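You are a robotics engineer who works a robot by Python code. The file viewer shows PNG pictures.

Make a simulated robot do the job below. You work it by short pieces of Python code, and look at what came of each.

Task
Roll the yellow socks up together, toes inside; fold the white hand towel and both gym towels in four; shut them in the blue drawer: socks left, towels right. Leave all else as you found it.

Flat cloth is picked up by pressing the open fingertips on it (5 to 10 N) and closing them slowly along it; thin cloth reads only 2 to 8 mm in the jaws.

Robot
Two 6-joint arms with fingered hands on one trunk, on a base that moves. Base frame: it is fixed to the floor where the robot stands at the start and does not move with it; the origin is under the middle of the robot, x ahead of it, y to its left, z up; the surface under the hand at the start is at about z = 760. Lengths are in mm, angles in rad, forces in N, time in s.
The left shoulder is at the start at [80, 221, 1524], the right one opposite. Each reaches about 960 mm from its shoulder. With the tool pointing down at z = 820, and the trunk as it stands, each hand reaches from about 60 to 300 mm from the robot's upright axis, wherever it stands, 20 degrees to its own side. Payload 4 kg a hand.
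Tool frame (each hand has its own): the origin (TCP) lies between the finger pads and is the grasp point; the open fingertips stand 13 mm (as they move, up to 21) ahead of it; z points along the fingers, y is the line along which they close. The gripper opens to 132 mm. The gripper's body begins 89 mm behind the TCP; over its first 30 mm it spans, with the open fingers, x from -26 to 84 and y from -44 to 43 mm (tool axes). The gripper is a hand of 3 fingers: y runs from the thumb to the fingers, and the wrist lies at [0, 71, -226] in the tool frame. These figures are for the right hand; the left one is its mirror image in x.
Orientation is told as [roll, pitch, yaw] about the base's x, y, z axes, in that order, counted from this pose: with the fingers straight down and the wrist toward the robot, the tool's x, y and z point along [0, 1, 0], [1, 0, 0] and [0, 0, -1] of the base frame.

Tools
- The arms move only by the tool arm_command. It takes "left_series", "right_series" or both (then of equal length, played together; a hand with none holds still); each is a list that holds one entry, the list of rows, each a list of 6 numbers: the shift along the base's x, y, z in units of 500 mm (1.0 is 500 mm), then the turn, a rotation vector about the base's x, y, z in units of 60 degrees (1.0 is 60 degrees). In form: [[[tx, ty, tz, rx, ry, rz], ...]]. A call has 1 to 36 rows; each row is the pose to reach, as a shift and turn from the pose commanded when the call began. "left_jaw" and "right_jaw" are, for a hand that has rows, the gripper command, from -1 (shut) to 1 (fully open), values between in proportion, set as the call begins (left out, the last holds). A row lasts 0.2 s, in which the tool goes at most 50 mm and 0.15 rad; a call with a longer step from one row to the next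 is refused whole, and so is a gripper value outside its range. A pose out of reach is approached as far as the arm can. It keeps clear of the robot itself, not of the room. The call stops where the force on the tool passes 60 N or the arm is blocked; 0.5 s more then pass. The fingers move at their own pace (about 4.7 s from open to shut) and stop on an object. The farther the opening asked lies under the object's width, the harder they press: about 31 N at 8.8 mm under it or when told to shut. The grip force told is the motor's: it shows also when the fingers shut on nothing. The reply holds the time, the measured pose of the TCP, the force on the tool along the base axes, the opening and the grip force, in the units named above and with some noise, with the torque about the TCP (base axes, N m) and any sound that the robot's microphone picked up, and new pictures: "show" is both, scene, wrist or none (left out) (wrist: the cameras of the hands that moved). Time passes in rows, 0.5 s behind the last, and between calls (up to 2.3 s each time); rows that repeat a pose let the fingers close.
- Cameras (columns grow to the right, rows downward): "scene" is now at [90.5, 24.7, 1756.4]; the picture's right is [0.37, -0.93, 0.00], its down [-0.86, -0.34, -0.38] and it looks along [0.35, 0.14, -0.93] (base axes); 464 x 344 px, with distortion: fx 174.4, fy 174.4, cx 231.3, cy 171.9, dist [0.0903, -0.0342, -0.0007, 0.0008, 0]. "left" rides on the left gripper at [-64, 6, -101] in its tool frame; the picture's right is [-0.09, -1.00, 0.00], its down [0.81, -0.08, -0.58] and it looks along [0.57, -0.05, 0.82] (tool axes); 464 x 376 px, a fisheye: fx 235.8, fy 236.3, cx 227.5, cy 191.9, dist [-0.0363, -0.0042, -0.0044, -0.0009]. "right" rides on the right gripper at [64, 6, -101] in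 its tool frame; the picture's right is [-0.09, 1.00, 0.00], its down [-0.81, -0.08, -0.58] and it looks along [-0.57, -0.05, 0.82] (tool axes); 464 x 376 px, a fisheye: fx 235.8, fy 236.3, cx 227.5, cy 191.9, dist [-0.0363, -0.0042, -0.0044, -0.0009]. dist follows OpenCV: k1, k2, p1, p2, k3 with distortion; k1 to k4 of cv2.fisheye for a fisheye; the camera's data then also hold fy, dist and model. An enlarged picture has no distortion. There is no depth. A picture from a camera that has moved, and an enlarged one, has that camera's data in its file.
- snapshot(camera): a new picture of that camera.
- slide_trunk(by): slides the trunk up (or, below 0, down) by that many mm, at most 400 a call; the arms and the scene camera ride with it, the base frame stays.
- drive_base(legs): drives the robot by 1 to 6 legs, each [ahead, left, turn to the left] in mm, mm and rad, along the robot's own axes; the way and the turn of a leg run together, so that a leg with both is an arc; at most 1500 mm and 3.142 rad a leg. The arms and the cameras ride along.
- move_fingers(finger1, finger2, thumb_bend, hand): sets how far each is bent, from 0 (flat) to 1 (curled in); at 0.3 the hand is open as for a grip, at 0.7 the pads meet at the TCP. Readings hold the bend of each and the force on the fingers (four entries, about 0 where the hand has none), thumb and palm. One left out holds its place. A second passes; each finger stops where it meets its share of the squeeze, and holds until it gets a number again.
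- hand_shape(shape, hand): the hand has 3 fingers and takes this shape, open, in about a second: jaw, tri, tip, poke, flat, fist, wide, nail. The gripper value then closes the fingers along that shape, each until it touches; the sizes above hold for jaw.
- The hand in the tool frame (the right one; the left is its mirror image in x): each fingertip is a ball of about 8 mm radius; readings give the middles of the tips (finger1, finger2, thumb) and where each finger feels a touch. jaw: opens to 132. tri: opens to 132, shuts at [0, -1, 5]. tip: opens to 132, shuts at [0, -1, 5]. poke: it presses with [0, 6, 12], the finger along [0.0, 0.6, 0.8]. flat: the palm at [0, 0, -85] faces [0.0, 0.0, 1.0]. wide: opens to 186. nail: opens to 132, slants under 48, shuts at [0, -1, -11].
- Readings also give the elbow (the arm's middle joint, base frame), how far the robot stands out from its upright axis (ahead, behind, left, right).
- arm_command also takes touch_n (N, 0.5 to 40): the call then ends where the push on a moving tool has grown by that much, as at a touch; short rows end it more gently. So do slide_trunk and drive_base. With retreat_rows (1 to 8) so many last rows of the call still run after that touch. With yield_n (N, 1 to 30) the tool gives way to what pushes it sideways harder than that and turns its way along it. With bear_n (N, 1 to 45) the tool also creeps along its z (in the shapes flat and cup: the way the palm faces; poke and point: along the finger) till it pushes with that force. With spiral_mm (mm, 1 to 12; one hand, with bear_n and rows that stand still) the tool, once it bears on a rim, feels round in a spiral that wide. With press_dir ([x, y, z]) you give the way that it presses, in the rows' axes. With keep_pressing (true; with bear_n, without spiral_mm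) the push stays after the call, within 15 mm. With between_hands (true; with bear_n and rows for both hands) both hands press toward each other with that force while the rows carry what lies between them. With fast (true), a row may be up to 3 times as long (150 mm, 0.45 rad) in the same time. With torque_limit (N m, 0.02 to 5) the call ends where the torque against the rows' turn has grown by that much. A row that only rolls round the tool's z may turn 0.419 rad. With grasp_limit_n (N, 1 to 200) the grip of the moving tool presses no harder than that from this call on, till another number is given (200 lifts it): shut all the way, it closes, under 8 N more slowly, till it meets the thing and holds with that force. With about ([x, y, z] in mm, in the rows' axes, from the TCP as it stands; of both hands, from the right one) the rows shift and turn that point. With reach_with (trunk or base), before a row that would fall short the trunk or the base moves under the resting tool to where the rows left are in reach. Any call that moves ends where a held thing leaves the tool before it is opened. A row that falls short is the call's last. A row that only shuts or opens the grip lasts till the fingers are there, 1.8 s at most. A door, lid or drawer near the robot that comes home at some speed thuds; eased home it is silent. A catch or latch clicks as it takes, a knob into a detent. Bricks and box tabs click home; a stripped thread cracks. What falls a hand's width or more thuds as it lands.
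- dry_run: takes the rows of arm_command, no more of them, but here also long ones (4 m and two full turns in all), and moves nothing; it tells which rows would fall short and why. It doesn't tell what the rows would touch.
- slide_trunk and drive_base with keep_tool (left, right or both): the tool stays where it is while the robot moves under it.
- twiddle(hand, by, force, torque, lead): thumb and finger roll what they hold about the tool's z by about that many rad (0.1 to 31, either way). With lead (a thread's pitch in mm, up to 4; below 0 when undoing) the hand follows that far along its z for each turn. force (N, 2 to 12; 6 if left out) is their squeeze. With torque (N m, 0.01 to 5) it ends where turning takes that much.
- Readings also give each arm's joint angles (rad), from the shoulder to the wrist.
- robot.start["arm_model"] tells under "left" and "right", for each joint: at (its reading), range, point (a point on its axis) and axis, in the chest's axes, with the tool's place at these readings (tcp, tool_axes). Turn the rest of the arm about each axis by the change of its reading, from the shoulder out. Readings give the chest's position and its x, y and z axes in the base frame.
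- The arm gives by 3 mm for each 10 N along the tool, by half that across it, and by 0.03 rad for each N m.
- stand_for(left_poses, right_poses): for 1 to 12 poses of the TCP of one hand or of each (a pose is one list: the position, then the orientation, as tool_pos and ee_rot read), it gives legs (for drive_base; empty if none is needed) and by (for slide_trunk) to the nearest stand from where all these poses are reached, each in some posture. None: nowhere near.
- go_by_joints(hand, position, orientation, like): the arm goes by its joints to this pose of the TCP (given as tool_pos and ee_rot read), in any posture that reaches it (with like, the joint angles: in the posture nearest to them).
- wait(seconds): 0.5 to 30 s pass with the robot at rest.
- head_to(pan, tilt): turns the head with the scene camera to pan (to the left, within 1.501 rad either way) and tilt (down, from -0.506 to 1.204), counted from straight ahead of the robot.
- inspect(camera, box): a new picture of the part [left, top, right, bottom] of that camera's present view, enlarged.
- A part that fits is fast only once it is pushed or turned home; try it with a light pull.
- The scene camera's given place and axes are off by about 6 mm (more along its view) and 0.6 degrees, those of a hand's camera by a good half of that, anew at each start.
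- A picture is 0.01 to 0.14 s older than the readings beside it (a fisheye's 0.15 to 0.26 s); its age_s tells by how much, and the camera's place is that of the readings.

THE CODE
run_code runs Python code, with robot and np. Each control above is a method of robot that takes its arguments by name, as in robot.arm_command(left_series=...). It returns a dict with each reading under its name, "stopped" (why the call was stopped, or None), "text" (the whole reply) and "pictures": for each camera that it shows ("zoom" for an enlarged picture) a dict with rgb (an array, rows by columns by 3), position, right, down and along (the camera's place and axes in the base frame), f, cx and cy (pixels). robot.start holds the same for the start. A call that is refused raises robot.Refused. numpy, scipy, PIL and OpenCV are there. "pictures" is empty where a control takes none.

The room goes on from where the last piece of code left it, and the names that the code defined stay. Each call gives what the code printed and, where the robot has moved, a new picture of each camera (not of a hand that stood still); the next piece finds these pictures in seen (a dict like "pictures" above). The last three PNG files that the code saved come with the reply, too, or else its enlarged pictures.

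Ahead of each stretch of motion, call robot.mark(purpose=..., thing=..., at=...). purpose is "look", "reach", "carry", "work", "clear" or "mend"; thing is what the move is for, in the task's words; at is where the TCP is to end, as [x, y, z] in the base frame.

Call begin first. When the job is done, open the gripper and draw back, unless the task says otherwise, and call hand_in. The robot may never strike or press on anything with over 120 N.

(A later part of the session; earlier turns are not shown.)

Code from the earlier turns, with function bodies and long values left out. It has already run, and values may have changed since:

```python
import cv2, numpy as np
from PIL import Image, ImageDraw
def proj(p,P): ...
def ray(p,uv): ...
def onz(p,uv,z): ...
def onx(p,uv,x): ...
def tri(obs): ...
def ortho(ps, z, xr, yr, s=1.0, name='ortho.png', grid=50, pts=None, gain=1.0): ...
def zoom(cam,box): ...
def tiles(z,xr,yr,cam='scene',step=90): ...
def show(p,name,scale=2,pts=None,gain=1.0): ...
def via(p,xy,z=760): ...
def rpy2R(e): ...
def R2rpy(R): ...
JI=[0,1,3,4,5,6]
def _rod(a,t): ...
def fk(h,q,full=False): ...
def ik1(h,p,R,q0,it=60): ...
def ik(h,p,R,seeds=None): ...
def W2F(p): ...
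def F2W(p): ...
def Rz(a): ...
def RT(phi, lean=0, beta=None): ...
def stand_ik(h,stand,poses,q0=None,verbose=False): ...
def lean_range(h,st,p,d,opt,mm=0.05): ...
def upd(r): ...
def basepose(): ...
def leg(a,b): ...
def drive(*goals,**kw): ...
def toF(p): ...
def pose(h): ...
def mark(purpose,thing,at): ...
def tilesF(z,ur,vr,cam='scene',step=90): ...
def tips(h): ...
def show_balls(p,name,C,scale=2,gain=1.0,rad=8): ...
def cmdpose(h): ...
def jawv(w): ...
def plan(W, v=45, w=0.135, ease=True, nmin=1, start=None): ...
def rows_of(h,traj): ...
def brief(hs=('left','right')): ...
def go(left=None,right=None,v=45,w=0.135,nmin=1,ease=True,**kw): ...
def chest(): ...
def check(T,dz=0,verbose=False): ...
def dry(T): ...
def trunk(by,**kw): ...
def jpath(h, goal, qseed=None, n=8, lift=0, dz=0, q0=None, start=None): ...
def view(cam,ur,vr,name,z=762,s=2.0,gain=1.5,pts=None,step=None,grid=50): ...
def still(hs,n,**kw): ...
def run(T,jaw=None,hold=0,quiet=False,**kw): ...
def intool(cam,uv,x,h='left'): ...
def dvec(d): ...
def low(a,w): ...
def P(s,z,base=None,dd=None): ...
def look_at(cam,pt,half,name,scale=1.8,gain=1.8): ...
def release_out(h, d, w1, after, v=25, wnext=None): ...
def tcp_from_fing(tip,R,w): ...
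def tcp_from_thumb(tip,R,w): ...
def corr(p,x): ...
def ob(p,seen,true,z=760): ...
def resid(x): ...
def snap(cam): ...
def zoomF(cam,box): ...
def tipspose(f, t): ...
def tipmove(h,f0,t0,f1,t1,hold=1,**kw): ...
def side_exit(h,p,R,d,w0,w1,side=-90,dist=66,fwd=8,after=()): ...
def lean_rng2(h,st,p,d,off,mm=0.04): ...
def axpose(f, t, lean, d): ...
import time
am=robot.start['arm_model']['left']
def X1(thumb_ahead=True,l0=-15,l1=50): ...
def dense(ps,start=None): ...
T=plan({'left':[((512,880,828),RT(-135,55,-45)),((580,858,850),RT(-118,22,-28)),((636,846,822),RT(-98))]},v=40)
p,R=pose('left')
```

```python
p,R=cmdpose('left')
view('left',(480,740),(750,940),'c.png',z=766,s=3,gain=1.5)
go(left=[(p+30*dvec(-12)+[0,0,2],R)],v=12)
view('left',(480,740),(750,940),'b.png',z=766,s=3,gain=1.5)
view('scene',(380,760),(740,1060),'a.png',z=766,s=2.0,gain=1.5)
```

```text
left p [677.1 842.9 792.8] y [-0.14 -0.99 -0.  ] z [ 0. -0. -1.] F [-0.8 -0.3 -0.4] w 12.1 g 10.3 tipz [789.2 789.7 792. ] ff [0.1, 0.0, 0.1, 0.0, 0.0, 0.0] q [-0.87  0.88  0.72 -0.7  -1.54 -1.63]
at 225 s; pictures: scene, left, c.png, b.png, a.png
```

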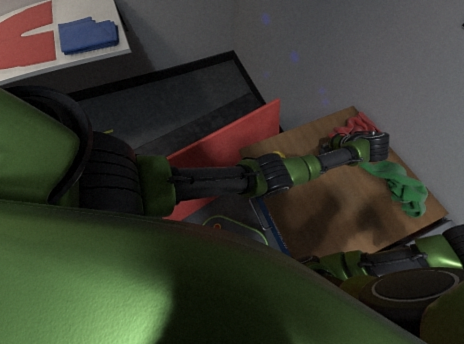

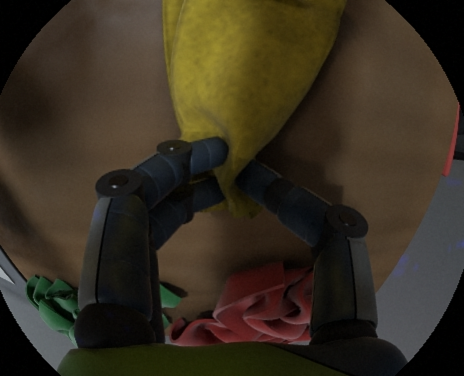

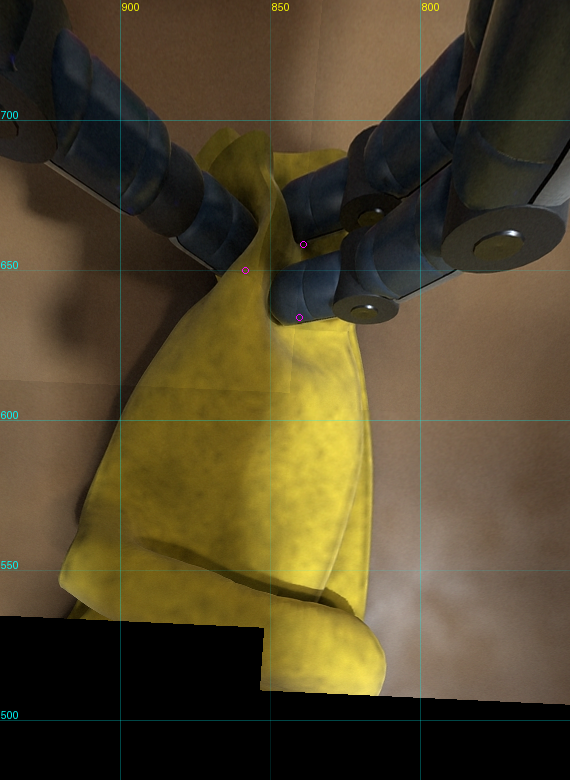

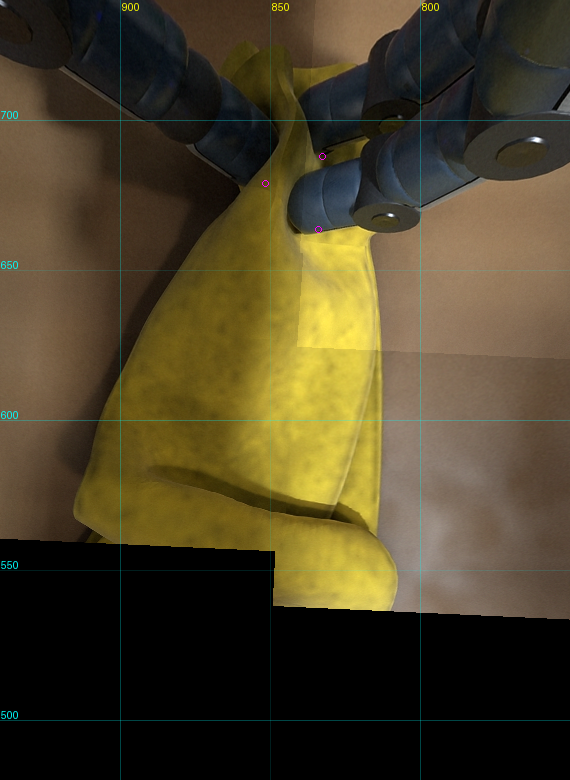

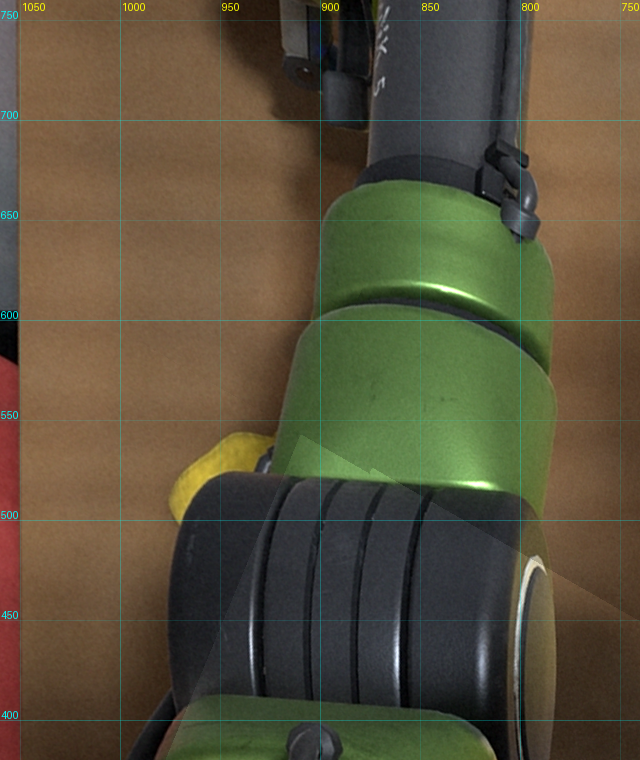

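```python
class S2:
    def __init__(s,chains,l=10.,c=18.,r=1.7,mu_t=.6,mu_c=.7,mu_p=1.2,ty=1.3):
        s.x=np.vstack(chains).astype(float); s.v=np.zeros_like(s.x); s.l=l; s.r=r; s.mu=(mu_t,mu_c,mu_p); s.ty=ty
        o=0; seg=[];tri_=[]; s.ix=[]; s.cid=np.zeros(len(s.x),int)
        for k,ch in enumerate(chains):
            n=len(ch); seg+=[(o+i,o+i+1) for i in range(n-1)]; tri_+=[o+i for i in range(1,n-1)]; s.ix.append(np.arange(o,o+n)); s.cid[o:o+n]=k; o+=n
        s.seg=np.array(seg); s.t=np.array(tri_); s.th0=np.zeros(len(s.t)); s.kb=9810*c**3/l**2; s.caps=[]; s.frames=[]; s.k=0; s.pin={}
        N=len(s.x); I=np.arange(N)[:,None]; s.ok=~((s.cid[I]==s.cid[s.seg[:,0]][None])&(I>=s.seg[:,0][None]-1)&(I<=s.seg[:,1][None]+1))
    def step(s,caps,dt=0.001,pin=None):
        x=s.x; t=s.t; e1=x[t]-x[t-1]; e2=x[t+1]-x[t]
        th=np.arctan2(e1[:,0]*e2[:,1]-e1[:,1]*e2[:,0],(e1*e2).sum(1)); s.th0=np.clip(s.th0,th-s.ty,th+s.ty); M=s.kb*(th-s.th0)
        n1=np.c_[-e1[:,1],e1[:,0]]/(e1**2).sum(1)[:,None]*M[:,None]; n2=np.c_[-e2[:,1],e2[:,0]]/(e2**2).sum(1)[:,None]*M[:,None]
        a=np.zeros_like(x); a[:,1]-=9810; a[t-1]-=n1; a[t]+=n1+n2; a[t+1]-=n2
        s.v=(s.v+a*dt)*(1-12*dt); x0=x.copy(); x=x+s.v*dt
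        if s.k%8==0:
            mid=(x[s.seg[:,0]]+x[s.seg[:,1]])/2; s.pi,s.pj=np.nonzero((((x[:,None]-mid[None])**2).sum(2)<(s.l*.5+2*s.r+4)**2)&s.ok)
        s.k+=1
        for it in range(2):
            for rep in range(2):
                for par in (0,1):
                    g=s.seg[s.seg[:,0]%2==par]; dd=x[g[:,1]]-x[g[:,0]]; L=np.sqrt((dd**2).sum(1))[:,None]; c_=dd*(1-s.l/L)*.5; x[g[:,0]]+=c_; x[g[:,1]]-=c_
            i=s.pi; A,B=s.seg[s.pj].T; e=x[B]-x[A]; u=np.clip(((x[i]-x[A])*e).sum(1)/(e*e).sum(1),0,1)[:,None]; dd=x[i]-x[A]-u*e; L=np.sqrt((dd**2).sum(1))+1e-9; m=L<2*s.r
            if m.any():
                i,A,B,u,dd,L=i[m],A[m],B[m],u[m],dd[m],L[m][:,None]; n=dd/L; pen=2*s.r-L; D=x-x0; rel=D[i]-(1-u)*D[A]-u*D[B]; tt=np.c_[-n[:,1],n[:,0]]
                f=np.clip(-(rel*tt).sum(1)[:,None],-s.mu[1]*pen,s.mu[1]*pen); c_=(n*pen+tt*f)/(1+u**2+(1-u)**2)*.45
                np.add.at(x,i,c_); np.add.at(x,A,-(1-u)*c_); np.add.at(x,B,-u*c_)
            for ci,(p,q) in enumerate(caps):
                p_,q_=s.caps[ci] if len(s.caps)==len(caps) else (p,q); e=q-p
                for w in (0,.5):
                    A,B=(np.arange(len(x)),)*2 if w==0 else s.seg.T
                    y=(x[A]+x[B])/2; u=np.clip((y-p)@e/(e@e),0,1)[:,None]; dd=y-p-u*e; L=np.sqrt((dd**2).sum(1))+1e-9; m=L<8+s.r
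                    if m.any():
                        A,B,u,dd,L=A[m],B[m],u[m],dd[m],L[m][:,None]; n=dd/L; pen=8+s.r-L; tt=np.c_[-n[:,1],n[:,0]]
                        rel=(x[A]+x[B]-x0[A]-x0[B])/2-((p-p_)*(1-u)+(q-q_)*u); c_=(n*pen+tt*np.clip(-(rel*tt).sum(1)[:,None],-s.mu[2]*pen,s.mu[2]*pen))*.35
                        x[A]+=c_
                        if w: x[B]+=c_
            m=x[:,1]<s.r; pen=s.r-x[m,1]; x[m,1]=s.r; x[m,0]+=np.clip(-(x[m,0]-x0[m,0]),-s.mu[0]*pen,s.mu[0]*pen)
            if pin:
                for k,pp in pin.items(): x[k]=pp
        s.v=(x-x0)/dt; s.x=x; s.caps=caps
    def turn(s):
        out=[]
        for ix in s.ix:
            e=np.diff(s.x[ix],axis=0); a=np.unwrap(np.arctan2(e[:,1],e[:,0])); out.append(int(np.degrees(a[-1]-a[0])))
        return out
    def rec(s,lab=''): s.frames.append((s.x.copy(),list(s.caps),lab+' '+str(s.turn())))
def hand2(x,z,lean,w):
    a=np.radians(lean); up=np.array([np.sin(a),np.cos(a)]); fw=np.array([np.cos(a),-np.sin(a)]); c=np.array([x,z],float)
    return [(c+sg*fw*(w/2+8),c+sg*fw*(40+.27*w)+up*47) for sg in (-1,1)]
def play(s,keys,rec=True):
    for k0,k1 in zip(keys[:-1],keys[1:]):
        n=int(k1[4]*1000)
        for i in range(n): s.step(hand2(*(np.array(k0[:4],float)+(np.array(k1[:4],float)-k0[:4])*(i+1)/n)))
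        if rec: s.rec(str(tuple(int(v) for v in k1[:4])))
def draw(fr,ix,name,xr=(-40,220),zr=110,sc=1.7,nc=3):
    W=int((xr[1]-xr[0])*sc);H=int(zr*sc); I=Image.new('RGB',(W*nc,H*((len(fr)+nc-1)//nc)),'white'); 
    for k,(x,caps,lab) in enumerate(fr):
        J=Image.new('RGB',(W,H),'white'); D=ImageDraw.Draw(J); f=lambda p:((p[0]-xr[0])*sc,H-3-p[1]*sc)
        for g in range(xr[0]//20*20,xr[1],20): D.line([f((g,0)),f((g,zr))],fill=(170,170,170) if g%100==0 else (230,230,230))
        for p,q in caps:
            D.line([f(p),f(q)],fill=(150,170,220),width=int(16*sc)); u,v=f(p); D.ellipse([u-8*sc,v-8*sc,u+8*sc,v+8*sc],fill=(110,130,200))
        for j,col in zip(ix,('orange','green')): D.line([f(p) for p in x[j]],fill=col,width=int(2.6*sc))
        D.line([f((xr[0],0)),f((xr[1],0))],fill='black'); D.text((3,3),lab,fill='black'); I.paste(J,(k%nc*W,k//nc*H))
    I.save(name)
def resamp(pts,n,l=10):
    pts=np.array(pts,float); from scipy.interpolate import PchipInterpolator as PI
    d_=np.r_[0,np.cumsum(np.linalg.norm(np.diff(pts,axis=0),axis=1))]; q=PI(d_,pts)(np.linspace(0,d_[-1],2000)); d_=np.r_[0,np.cumsum(np.linalg.norm(np.diff(q,axis=0),axis=1))]
    return np.c_[np.interp(np.arange(n)*l,d_,q[:,0]),np.interp(np.arange(n)*l,d_,q[:,1])]
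def init2(**kw):
    B=resamp([(76,12),(50,22),(30,25),(12,23),(2,13),(10,2),(30,1.7),(400,1.7)],38)
    A=resamp([(48,11),(30,18),(18,17),(12,11),(20,5.3),(50,5.3),(400,5.3)],33)
    s=S2([B,A],**kw)
    for i in range(600): s.step([])
    s.rec('init'); return s
t0=time.time(); s=init2(); s2=init2(c=14); s3=init2(c=14,ty=.6); print(time.time()-t0)
draw(s.frames+s2.frames+s3.frames,s.ix,'a.png')
```

```text
1.1849536895751953
at 225 s; pictures: a.png
```

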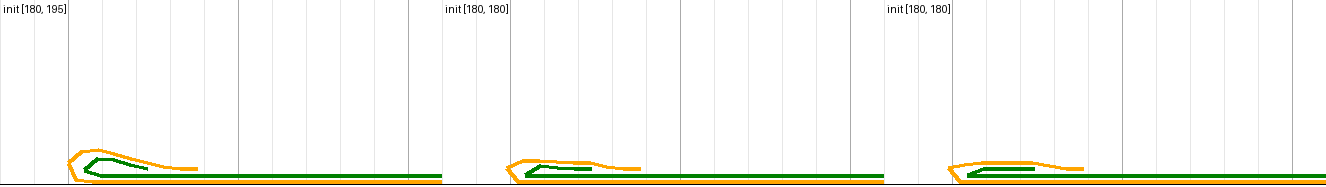

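```python
brief()
def X1sim(xt=46,xf=-14,l0=-10,l1=50,xe=118,ze=27,top=(100,62),**kw):
    s=init2(**kw); g=11; zt=8+12.5; zf=8.5
    def tp(f,t):
        f=np.array(f,float);t=np.array(t,float);e=t-f; return ((f[0]+t[0])/2,(f[1]+t[1])/2,-np.degrees(np.arctan2(e[1],e[0])),np.linalg.norm(e)-16)
    a=tp((xf,zf),(xt,zt)); b=tp((xt-25,zf+4),(xt,zt))
    keys=[(a[0],a[1]+30,a[2],a[3],0),a+(.5,),b+(1.2,),(b[0]+15,45,b[2]+20,b[3],.4),(top[0]-20,top[1],25,b[3],.4),top+(40,b[3],.3),(xe,ze,l1,b[3],.5)]
    w1=30; sh=(w1-b[3])/2; al=np.radians(l1); p1=(xe-sh*np.cos(al),ze+sh*np.sin(al))
    keys+=[p1+(l1,w1,.7),(p1[0]+35,p1[1]+18,l1,w1,.5),(p1[0]+60,p1[1]+60,l1,w1,.5),(p1[0]+60,p1[1]+70,l1,w1,.8)]
    play(s,keys); return s
t0=time.time(); s=X1sim(c=19); print(time.time()-t0); draw(s.frames,s.ix,'a.png')
s=X1sim(c=24); draw(s.frames,s.ix,'b.png')
```

```text
left p [677.1 842.9 792.8] y [-0.14 -0.99 -0.  ] z [ 0. -0. -1.] F [-0.8 -0.3 -0.4] w 12.1 g 10.3 tipz [789.2 789.7 792. ] ff [0.1, 0.0, 0.1, 0.0, 0.0, 0.0] q [-0.87  0.88  0.72 -0.7  -1.54 -1.63]
  right p [640.2 439.4 890.3] y [-0.57  0.82  0.  ] z [-0.  0. -1.] F [-0.7  0.6  0.2] w 19.6 g 0.0 tipz [885.6 885.4 886.1] ff [0.0, 0.0, 0.1, 0.0, 0.0, 0.0] q [ 0.85 -0.05  2.48 -0.56 -1.89 -2.56]
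6.5545477867126465
at 225 s; pictures: a.png, b.png
```

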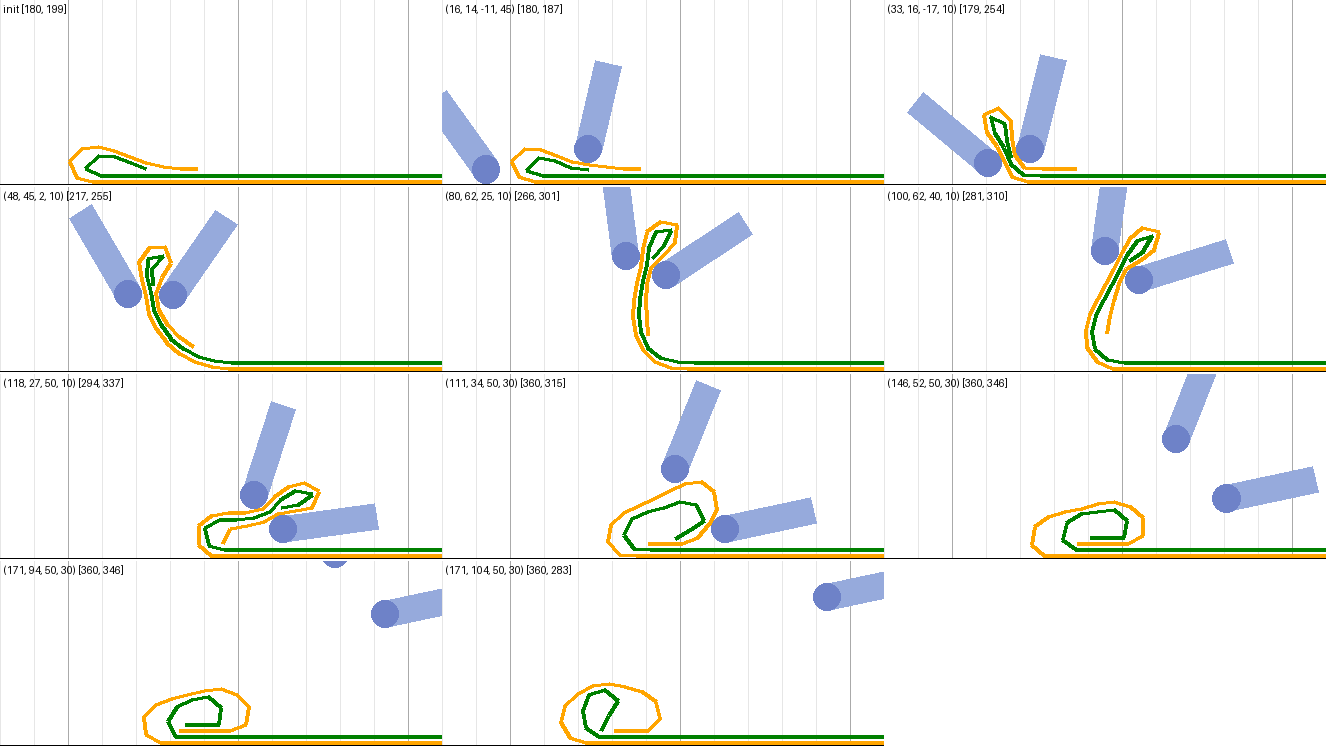

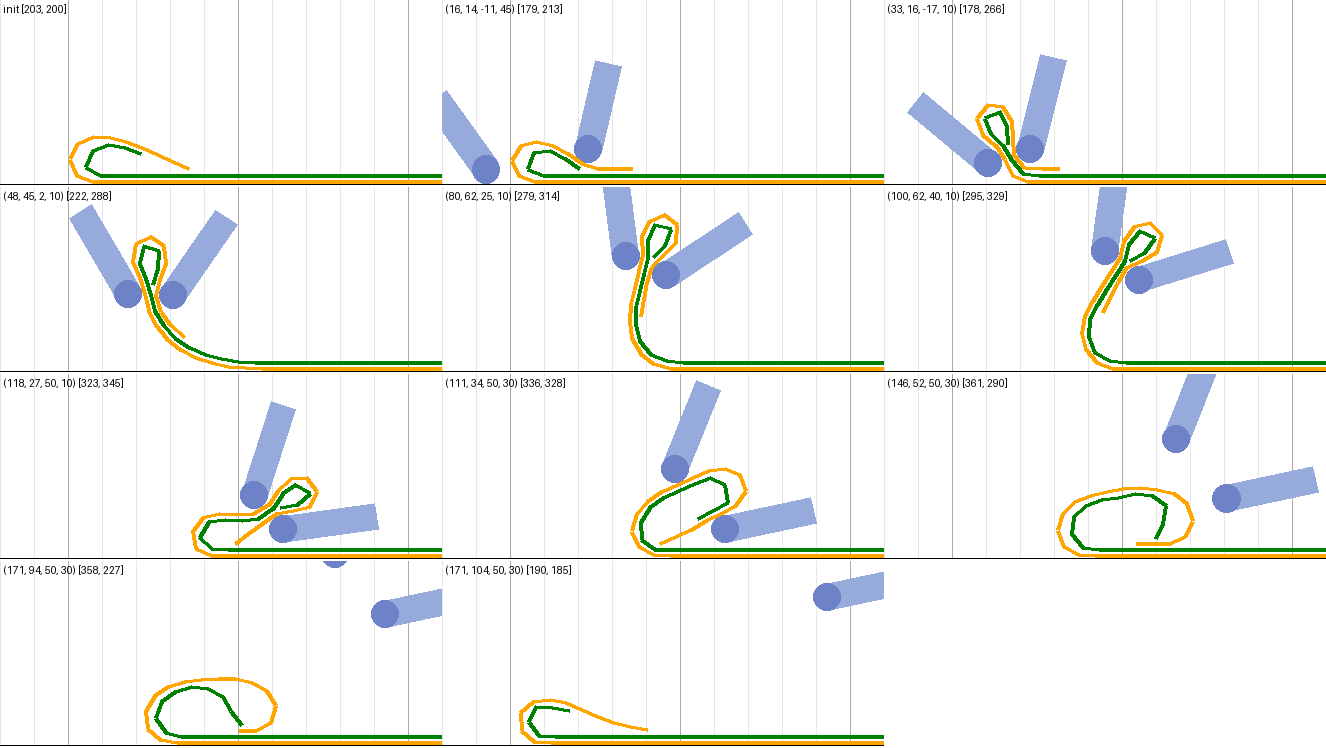

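```python
import copy
def init3(**kw):
    B=resamp([(76,12),(50,22),(30,25),(12,23),(2,13),(10,2),(30,1.7),(400,1.7)],38)
    A=resamp([(44,11),(30,18),(18,17),(12,11),(20,5.3),(50,5.3),(130,5.3),(142,12),(150,24),(160,22),(157,10),(163,5.3),(400,5.3)],36)
    s=S2([B,A],**kw)
    for i in range(300): s.step([])
    s.rec('init'); return s
def pinplay(s,keys,kB,kA):
    pB=s.x[kB].copy(); pA=s.x[kA].copy(); keys=[(pB[0],pB[1],0,0)]+keys; off=pA-pB
    for k0,k1 in zip(keys[:-1],keys[1:]):
        n=int(k1[3]*1000)
        for i in range(n):
            q=np.array(k0[:3],float)+(np.array(k1[:3],float)-k0[:3])*(i+1)/n; a=np.radians(q[2]); Rm=np.array([[np.cos(a),-np.sin(a)],[np.sin(a),np.cos(a)]])
            s.step([],pin={kB:q[:2],kA:q[:2]+Rm@off})
        s.rec(str(k1[:2]))
def Y1sim(xf,**kw):
    s=init3(**kw); kB=s.ix[0][-3]; kA=s.ix[1][np.argmin(np.abs(s.x[s.ix[1],0]-s.x[kB,0]))]; x0=s.x[kB,0]; Lr=x0-xf
    pinplay(s,[(x0-60,90,40,.5),(xf+30,Lr-25,80,.7),(xf-70,Lr-75,130,.6),(xf-Lr+48,25,180,.7)],kB,kA)
    for i in range(500): s.step([])
    s.rec('free'); return s
SS={}
fr=[]
for xf in (70,55,40):
    s=Y1sim(xf,c=18); SS[xf]=s; fr+=s.frames[2:]
draw(fr,s.ix,'a.png',xr=(-160,140),zr=130,sc=1.15,nc=4)
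```

```text
at 225 s; pictures: a.png
```

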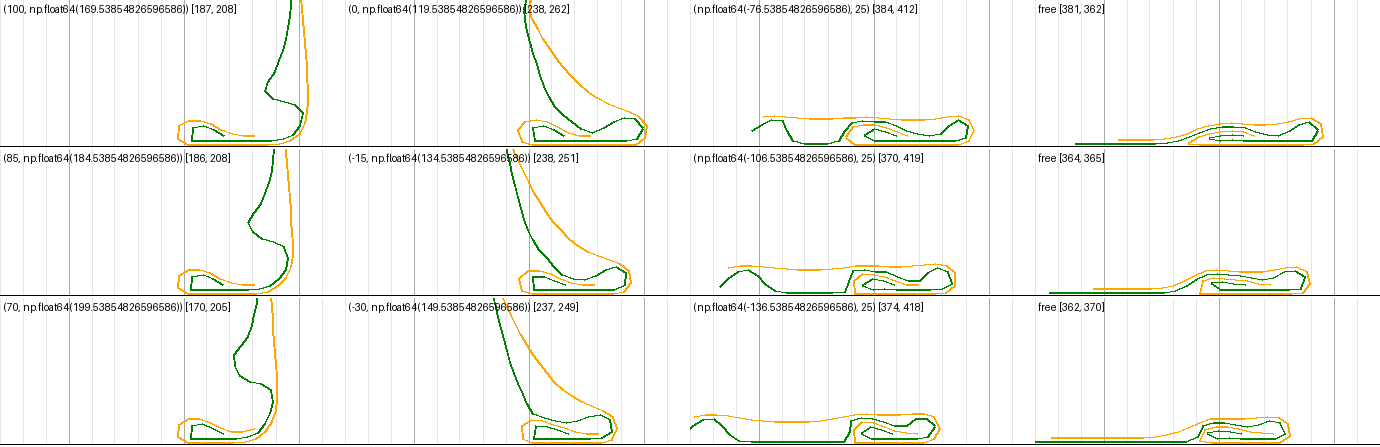

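```python
def tp(f,t):
    f=np.array(f,float);t=np.array(t,float);e=t-f; return ((f[0]+t[0])/2,(f[1]+t[1])/2,-np.degrees(np.arctan2(e[1],e[0])),np.linalg.norm(e)-16)
def flip(s,dt_=46,zt=20,g=11,zf2=12,l1=50,de=118,ze=27,top=(100,62),w1=30,ex=(35,18)):
    x0=s.x[:,0].min(); a=tp((x0-14,8.5),(x0+dt_,zt)); dx=np.sqrt(max(1,(g+16)**2-(zt-zf2)**2)); b=tp((x0+dt_-dx,zf2),(x0+dt_,zt))
    keys=[(a[0],a[1]+45,a[2],a[3],0),a+(.5,),b+(1.0,),(b[0]+10,45,b[2]+20,b[3],.3),(x0+top[0]-20,top[1],25,b[3],.3),(x0+top[0],top[1],40,b[3],.25),(x0+de,ze,l1,b[3],.4)]
    sh=(w1-b[3])/2; al=np.radians(l1); p1=(x0+de-sh*np.cos(al),ze+sh*np.sin(al))
    keys+=[p1+(l1,w1,.6),(p1[0]+ex[0],p1[1]+ex[1],l1,w1,.4),(p1[0]+60,p1[1]+70,l1,w1,.7)]
    s.frames=[]; play(s,keys); return [s.frames[i] for i in (1,4,5,6,7,8)]
for c,nm in ((15,'a.png'),(18,'b.png')):
    s=init3(c=c); fr=flip(s,de=122)
    fr+=flip(s,dt_=50,zt=32,g=20,zf2=12,de=128,ze=32,top=(105,68),w1=42)
    fr+=flip(s,dt_=58,zt=40,g=32,zf2=12,de=130,ze=36,top=(105,70),w1=56)
    draw(fr,s.ix,nm,xr=(0,320),zr=100,sc=1.4,nc=3)
```

```text
at 225 s; pictures: a.png, b.png
```

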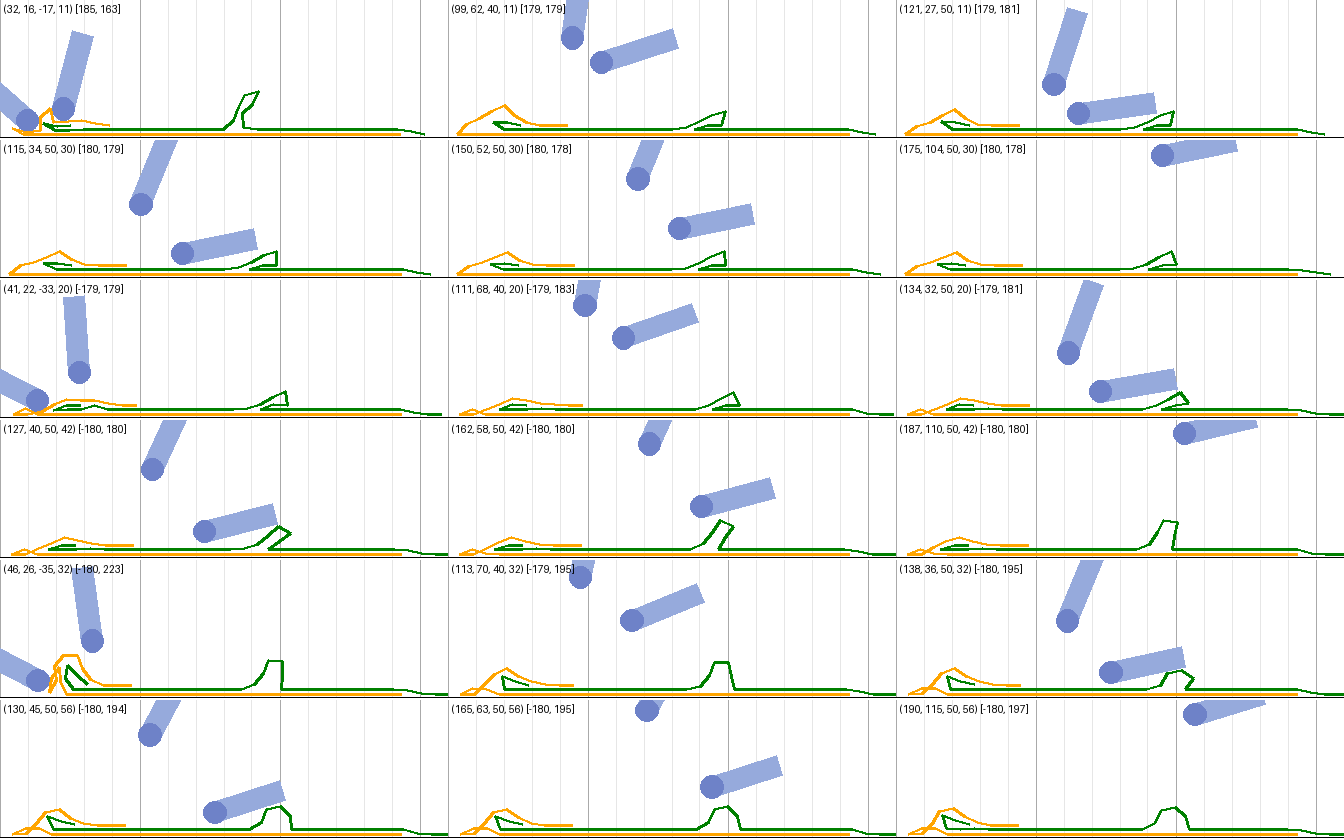

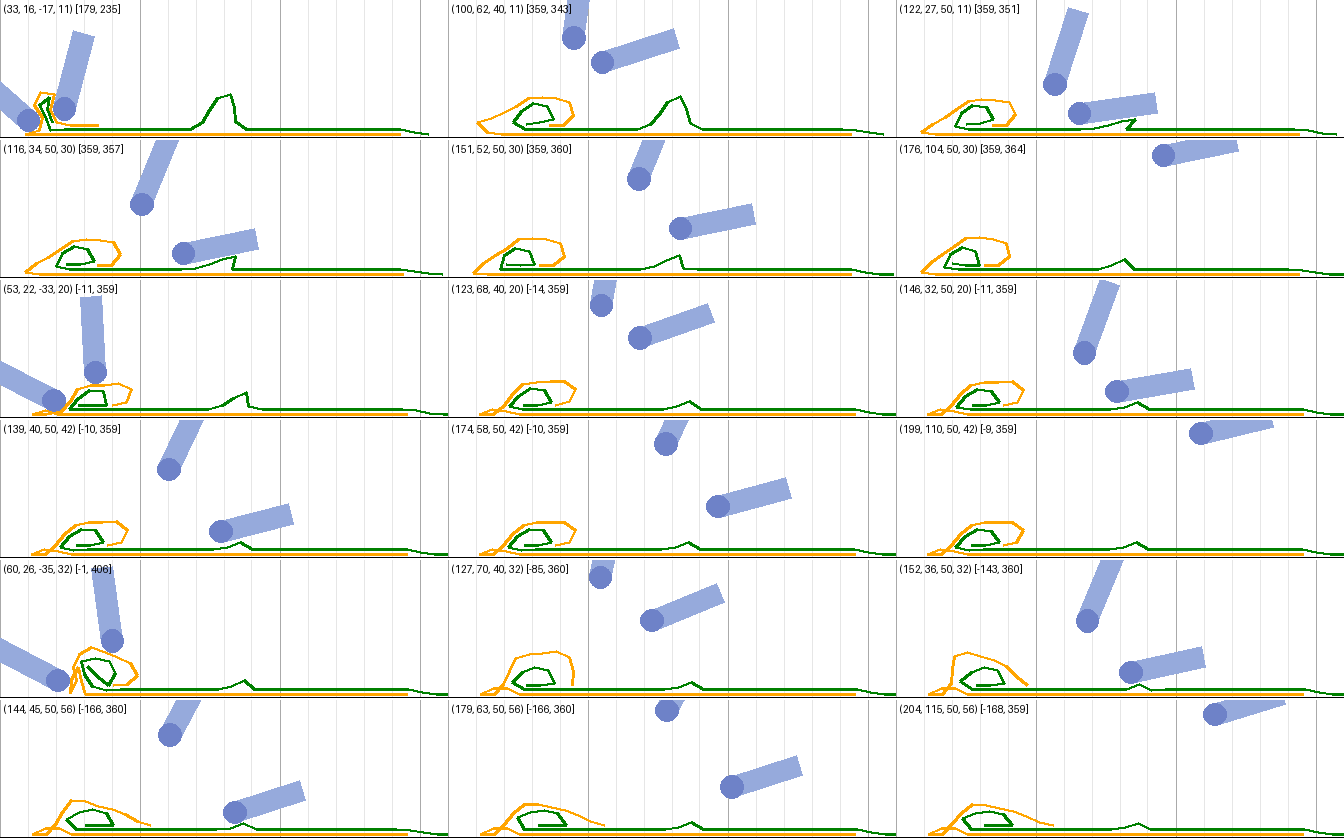

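```python
def Xp(a0,d0,dm,d1,l0=-15,l1=50,de=120,off=180):
    a0=np.array([a0[0],a0[1],0.])
    pts=[(20,830,d0,l0),(20,778,d0,l0),(45,805,d0*.8+d1*.2,l0+15),(82,828,dm,20),(de-12,824,d0*.15+d1*.85,40),(de,792,d1,l1)]
    return [(a0+x*dvec(dm)+[0,0,z],RT(dd+off,ln,dd)) for x,z,dd,ln in pts]
XX=[Xp((479,956),-63,-47,-33),Xp((520,912),-45,-28,-15,l0=-25),Xp((585,877),-25,-10,-5,l0=-25)]
for h in ('right','left'):
  for st in [(115,610,45.4,1261),(115,610,45.4,1350),(115,610,45.4,1420),(115,610,20,1350),(115,650,0,1350),(60,600,20,1350),(180,500,45,1300),(200,600,45,1300)]:
    o=[]
    for ps in XX:
        D=[ps[0]]+plan({h:ps[1:]},start={h:ps[0]},v=25)[h]
        m,qs=stand_ik(h,st,D); o.append((round(m,2),len(qs),len(D)))
    print(h,st,o,qs[0][JI] if qs else None)
```

```text
right (115, 610, 45.4, 1261) [(-1, 0, 14), (-1, 0, 15), (np.float64(0.1), 15, 15)] [-0.48  0.23  1.74 -1.21 -1.86 -1.89]
right (115, 610, 45.4, 1350) [(-1, 0, 14), (-1, 0, 15), (np.float64(0.25), 15, 15)] [-0.48  0.19  1.53 -1.15 -1.76 -1.65]
right (115, 610, 45.4, 1420) [(-1, 0, 14), (-1, 0, 15), (np.float64(-0.01), 13, 15)] [-0.48  0.2   1.31 -1.13 -1.67 -1.46]
right (115, 610, 20, 1350) [(-1, 0, 14), (np.float64(-0.01), 14, 15), (np.float64(-0.09), 12, 15)] [-0.86  0.48  1.1  -1.13 -1.64 -1.56]
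right (115, 650, 0, 1350) [(-1, 0, 14), (np.float64(-0.02), 1, 15), (np.float64(-0.06), 10, 15)] [-1.09  0.59  0.93 -1.13 -1.51 -1.54]
right (60, 600, 20, 1350) [(-1, 0, 14), (-1, 0, 15), (np.float64(-0.03), 10, 15)] [-0.77  0.6   0.91 -1.13 -1.54 -1.52]
right (180, 500, 45, 1300) [(-1, 0, 14), (-1, 0, 15), (np.float64(0.08), 15, 15)] [-0.66  0.47  1.26 -1.17 -1.92 -1.6 ]
right (200, 600, 45, 1300) [(-1, 0, 14), (-1, 0, 15), (np.float64(0.02), 15, 15)] [-0.68  0.19  1.68 -1.22 -1.99 -1.72]
left (115, 610, 45.4, 1261) [(np.float64(0.16), 14, 14), (np.float64(-0.02), 12, 15), (np.float64(-0.32), 10, 15)] [-0.52  0.26  1.7   0.73 -1.07  2.39]
left (115, 610, 45.4, 1350) [(np.float64(-0.03), 12, 14), (np.float64(-0.01), 11, 15), (np.float64(-0.13), 10, 15)] [-0.52  0.22  1.49  0.85 -0.9   2.18]
left (115, 610, 45.4, 1420) [(np.float64(-0.01), 11, 14), (np.float64(-0.12), 11, 15), (np.float64(-0.1), 9, 15)] [-0.53  0.24  1.26  1.   -0.77  1.95]
left (115, 610, 20, 1350) [(np.float64(0.2), 14, 14), (np.float64(-0.04), 14, 15), (np.float64(-0.08), 12, 15)] [-0.07 -0.05  1.82  0.83 -0.94  2.23]
left (115, 650, 0, 1350) [(np.float64(0.14), 14, 14), (np.float64(0.04), 15, 15), (np.float64(-0.01), 10, 15)] [ 0.26 -0.27  2.03  0.82 -0.92  2.22]
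left (60, 600, 20, 1350) [(np.float64(0.25), 14, 14), (np.float64(-0.14), 13, 15), (np.float64(-0.13), 11, 15)] [-0.09  0.1   1.65  0.83 -0.92  2.22]
left (180, 500, 45, 1300) [(np.float64(0.02), 14, 14), (np.float64(-0.03), 13, 15), (np.float64(-0.02), 11, 15)] [-0.24  0.19  1.68  0.94 -1.21  2.12]
left (200, 600, 45, 1300) [(np.float64(0.09), 14, 14), (np.float64(0.13), 15, 15), (np.float64(-0.06), 12, 15)] [-0.43  0.03  1.88  0.81 -1.09  2.29]
at 225 s; pictures: none, as the robot has not moved
```

```python
mark('clear','yellow socks (cuffs)',(677,843,830))
p,R=cmdpose('left')
go(left=[((679,842.5,780),R)],v=10,quiet=True)
still(['left'],5,jaw={'left':52},quiet=True)
a0=np.array([479,956,0.]); pre=(a0+18*dvec(-63)+[0,0,835],RT(117,-12,-63))
mark('reach','yellow socks (toe fold)',pre[0])
st=((672,846,822),R)
W=jpath('left',pre,qseed=[-0.26,0.35,1.65,1.0,-1.85,1.9],n=10,lift=25,start=(np.array(st[0],float),R))
T=plan({'left':[st]+W},v=40,w=0.145); check(T)
print(np.round([min(p[2] for p,_ in T['left'][3:]),max(p[2] for p,_ in T['left'])]))
print(np.round([p for p,_ in T['left']][::3]))
```

```text
note: ['left_mean force: [-0.24, -0.59, 0.73]', 'right_mean force: [-0.69, 0.59, 0.04]']
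 check left rows 31 margin 0.14 at 29 err 0.000 maxdq 0.14 q end [-0.3   0.33  1.72  0.97 -1.87  1.94]
[821. 851.]
[[676. 844. 799.]
 [688. 847. 821.]
 [708. 856. 825.]
 [720. 877. 836.]
 [720. 907. 846.]
 [708. 938. 851.]
 [681. 966. 849.]
 [643. 982. 842.]
 [594. 982. 832.]
 [538. 966. 829.]
 [487. 940. 835.]]
at 228 s; pictures: scene, left
```

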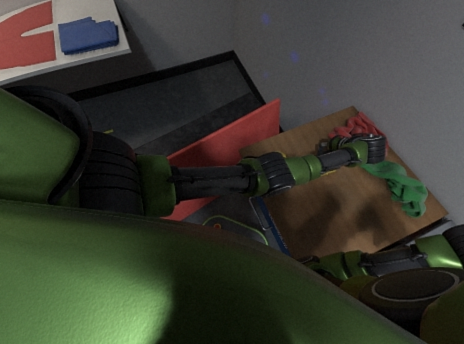

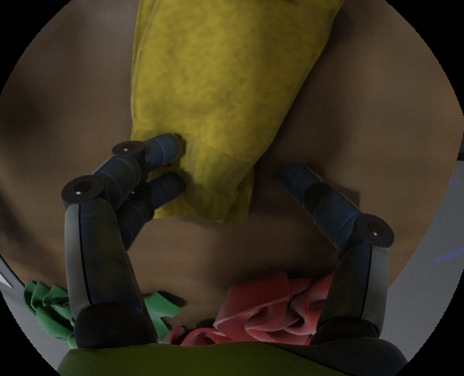

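```python
run(T,jaw={'left':52})
p=snap('left'); show(p,'b.png',2,gain=1.6,pts=tips('left'))
view('left',(420,660),(800,1040),'c.png',z=772,s=3.6,gain=1.5)
view('scene',(380,760),(740,1060),'a.png',z=768,s=2.4,gain=1.5)
```

```text
left p [486.3 940.1 834.8] y [-0.44  0.87 -0.2 ] z [ 0.09 -0.18 -0.98] F [ 0.5 -1.2 -0.1] w 52.4 g 0.1 tipz [823.  823.1 837.4] ff [0.0, 0.0, 0.1, 0.0, 0.1, 0.0] q [-0.31  0.32  1.73  0.96 -1.87  1.95]
at 235 s; pictures: scene, left, b.png, c.png, a.png
```

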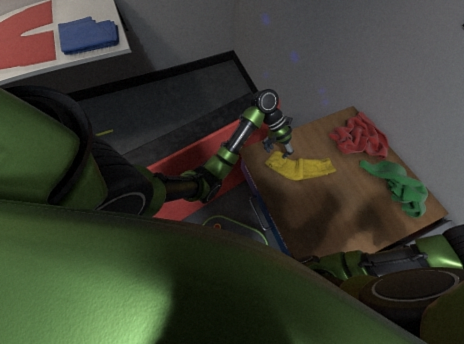

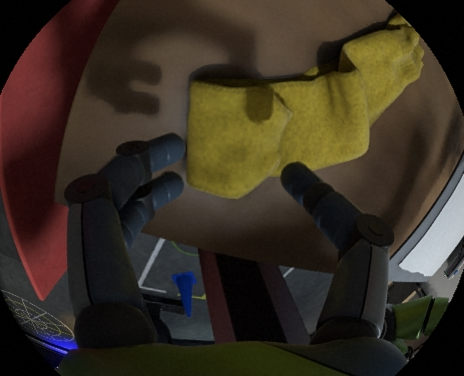

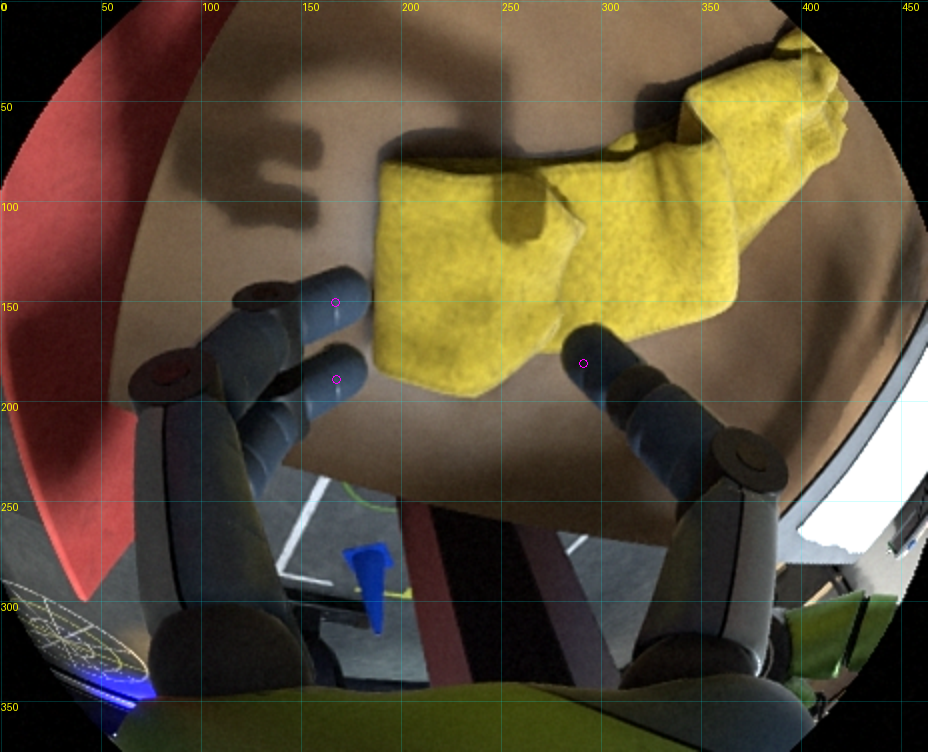

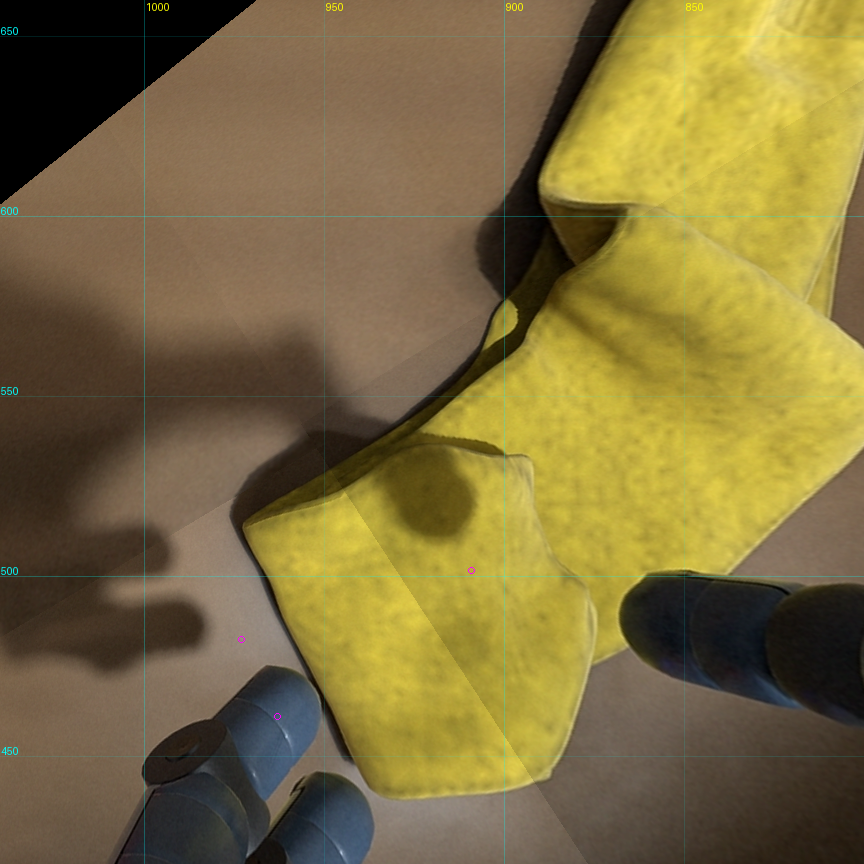

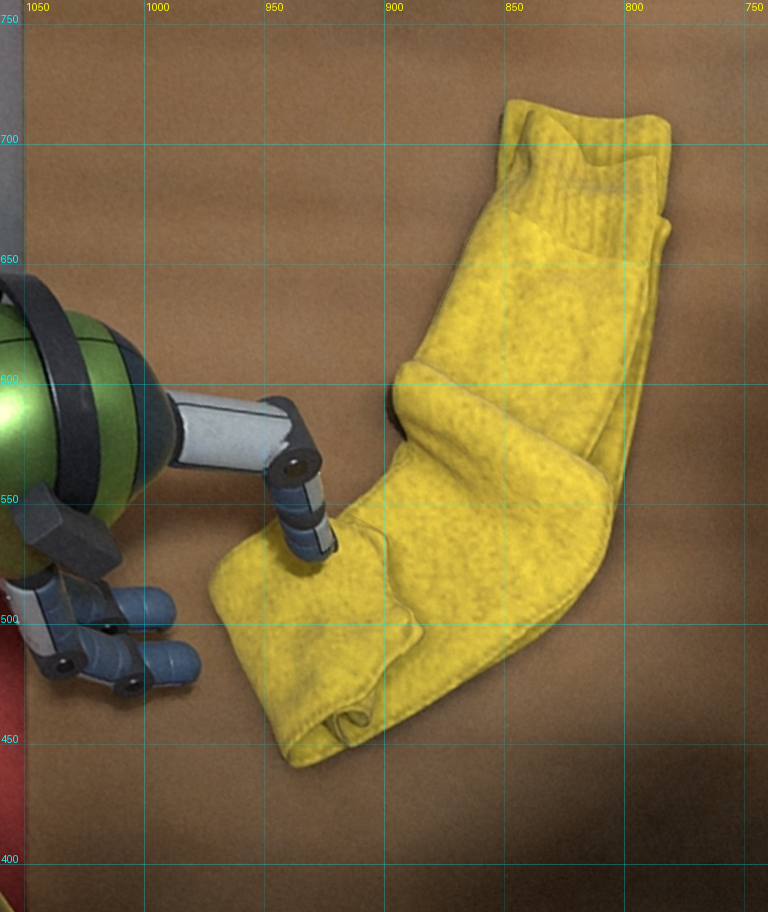

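```python
p0=np.array([478,956,0.]); d=-65
f0,t0=P(-14,769.5),P(50,779.5); f1,t1=P(20,769.3),P(49,778.5)
(pp,RR),w0=tipspose(f0,t0); print(w0)
mark('reach','yellow socks (toe fold)',pp)
go(left=[(pp+[0,0,14],RR),(pp,RR)],v=22,jaw={'left':w0},hold=1)
mark('work','yellow socks (roll up)',tipspose(f1,t1)[0][0])
tipmove('left',f0,t0,f1,t1,grasp_limit_n=10)
p=snap('left'); show(p,'b.png',2,gain=1.6,pts=tips('left'))
z=look_at('scene',(500,920,775),35,'a.png',2.0,1.6)
```

```text
48.77653896280654
  note: ['left_touch: [[-9.7, 31.4, 15.7], [13.3, 31.7, 15.7], -]']
  left p [484.5 940.1 779.6] y [-0.42  0.9  -0.15] z [ 0.07 -0.14 -0.99] F [-0.3 -1.   3.7] w 47.3 g 0.0 tipz [769.7 769.6 780.3] ff [1.8, 0.6, 0.0, 0.0, 0.0, 0.1] q [-0.33  0.28  1.63  0.88 -1.81  1.82]
  left p [490.9 926.3 778.5] y [-0.4   0.86 -0.3 ] z [ 0.13 -0.27 -0.95] F [ 0.  -1.   2.4] w 13.3 g 2.1 tipz [771.1 770.7 779.4] ff [0.0, 0.0, 0.0, 0.1, 0.1, 0.0] q [-0.3   0.28  1.58  1.03 -1.77  1.79]
at 238 s; pictures: scene, left, b.png, a.png
```

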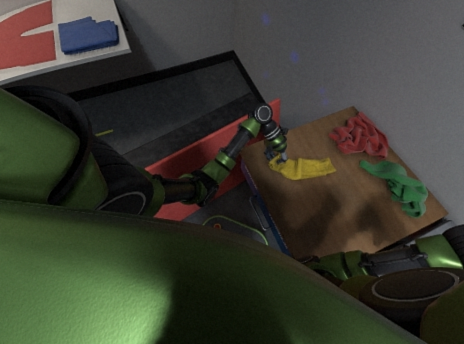

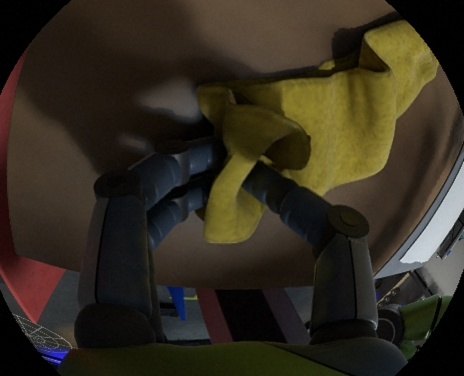

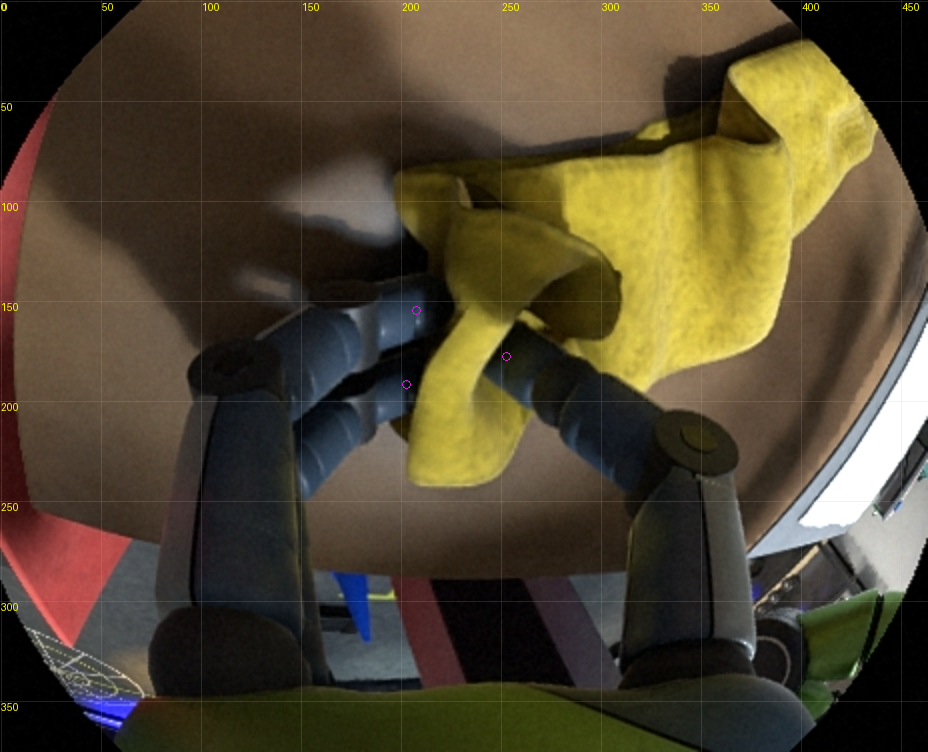

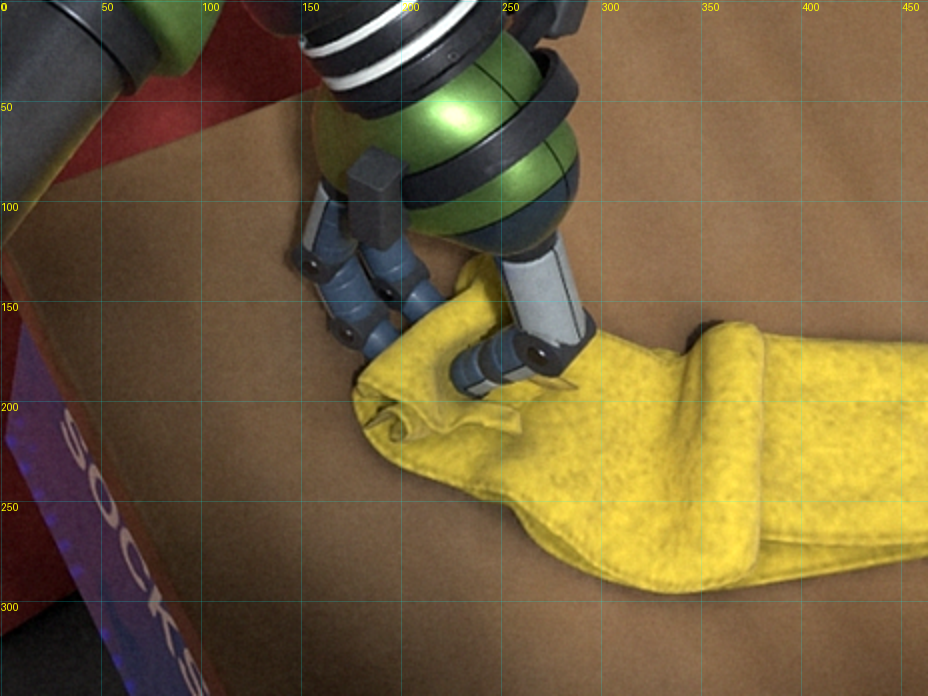

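```python
still(['left'],3,jaw={'left':2},grasp_limit_n=9)
def XP(x,z,dd,ln,dm=-52): 
    R=RT(dd+180,ln,dd); return (p0+x*dvec(dm)+[0,0,761+z]-R[:,2]*4.5,R)
T=plan({'left':[XP(50,42,-60,2),XP(80,62,-50,25),XP(102,60,-42,42)]},v=22,w=0.13); check(T)
run(T)
p=snap('left'); show(p,'b.png',2,gain=1.6,pts=tips('left'))
z=look_at('scene',(540,880,790),35,'a.png',2.0,1.6)
```

```text
note: ['left_mean force: [0.58, -1.49, 2.28]', 'right_mean force: [-0.72, 0.59, 0.07]']
  left p [490.9 926.  778.4] y [-0.4   0.86 -0.3 ] z [ 0.13 -0.27 -0.95] F [ 0.5 -1.7  2.1] w 11.6 g 9.0 tipz [770.9 771.5 780.4] ff [0.1, 0.0, 0.0, 0.1, 0.0, 0.0] q [-0.3   0.28  1.58  1.03 -1.77  1.79]
 check left rows 10 margin 0.15 at 7 err 0.000 maxdq 0.15 q end [-0.81  0.67  1.14 -0.02 -1.84  2.42]
  left p [542.5 873.5 823.6] y [-0.55  0.5   0.67] z [-0.5   0.45 -0.74] F [-2.3  1.3 -1.3] w 10.5 g 8.9 tipz [827.8 829.  815.7] ff [0.0, 0.1, 0.0, 0.0, 0.0, 0.0] q [-0.82  0.67  1.15 -0.02 -1.85  2.43]
at 242 s; pictures: scene, left, b.png, a.png
```

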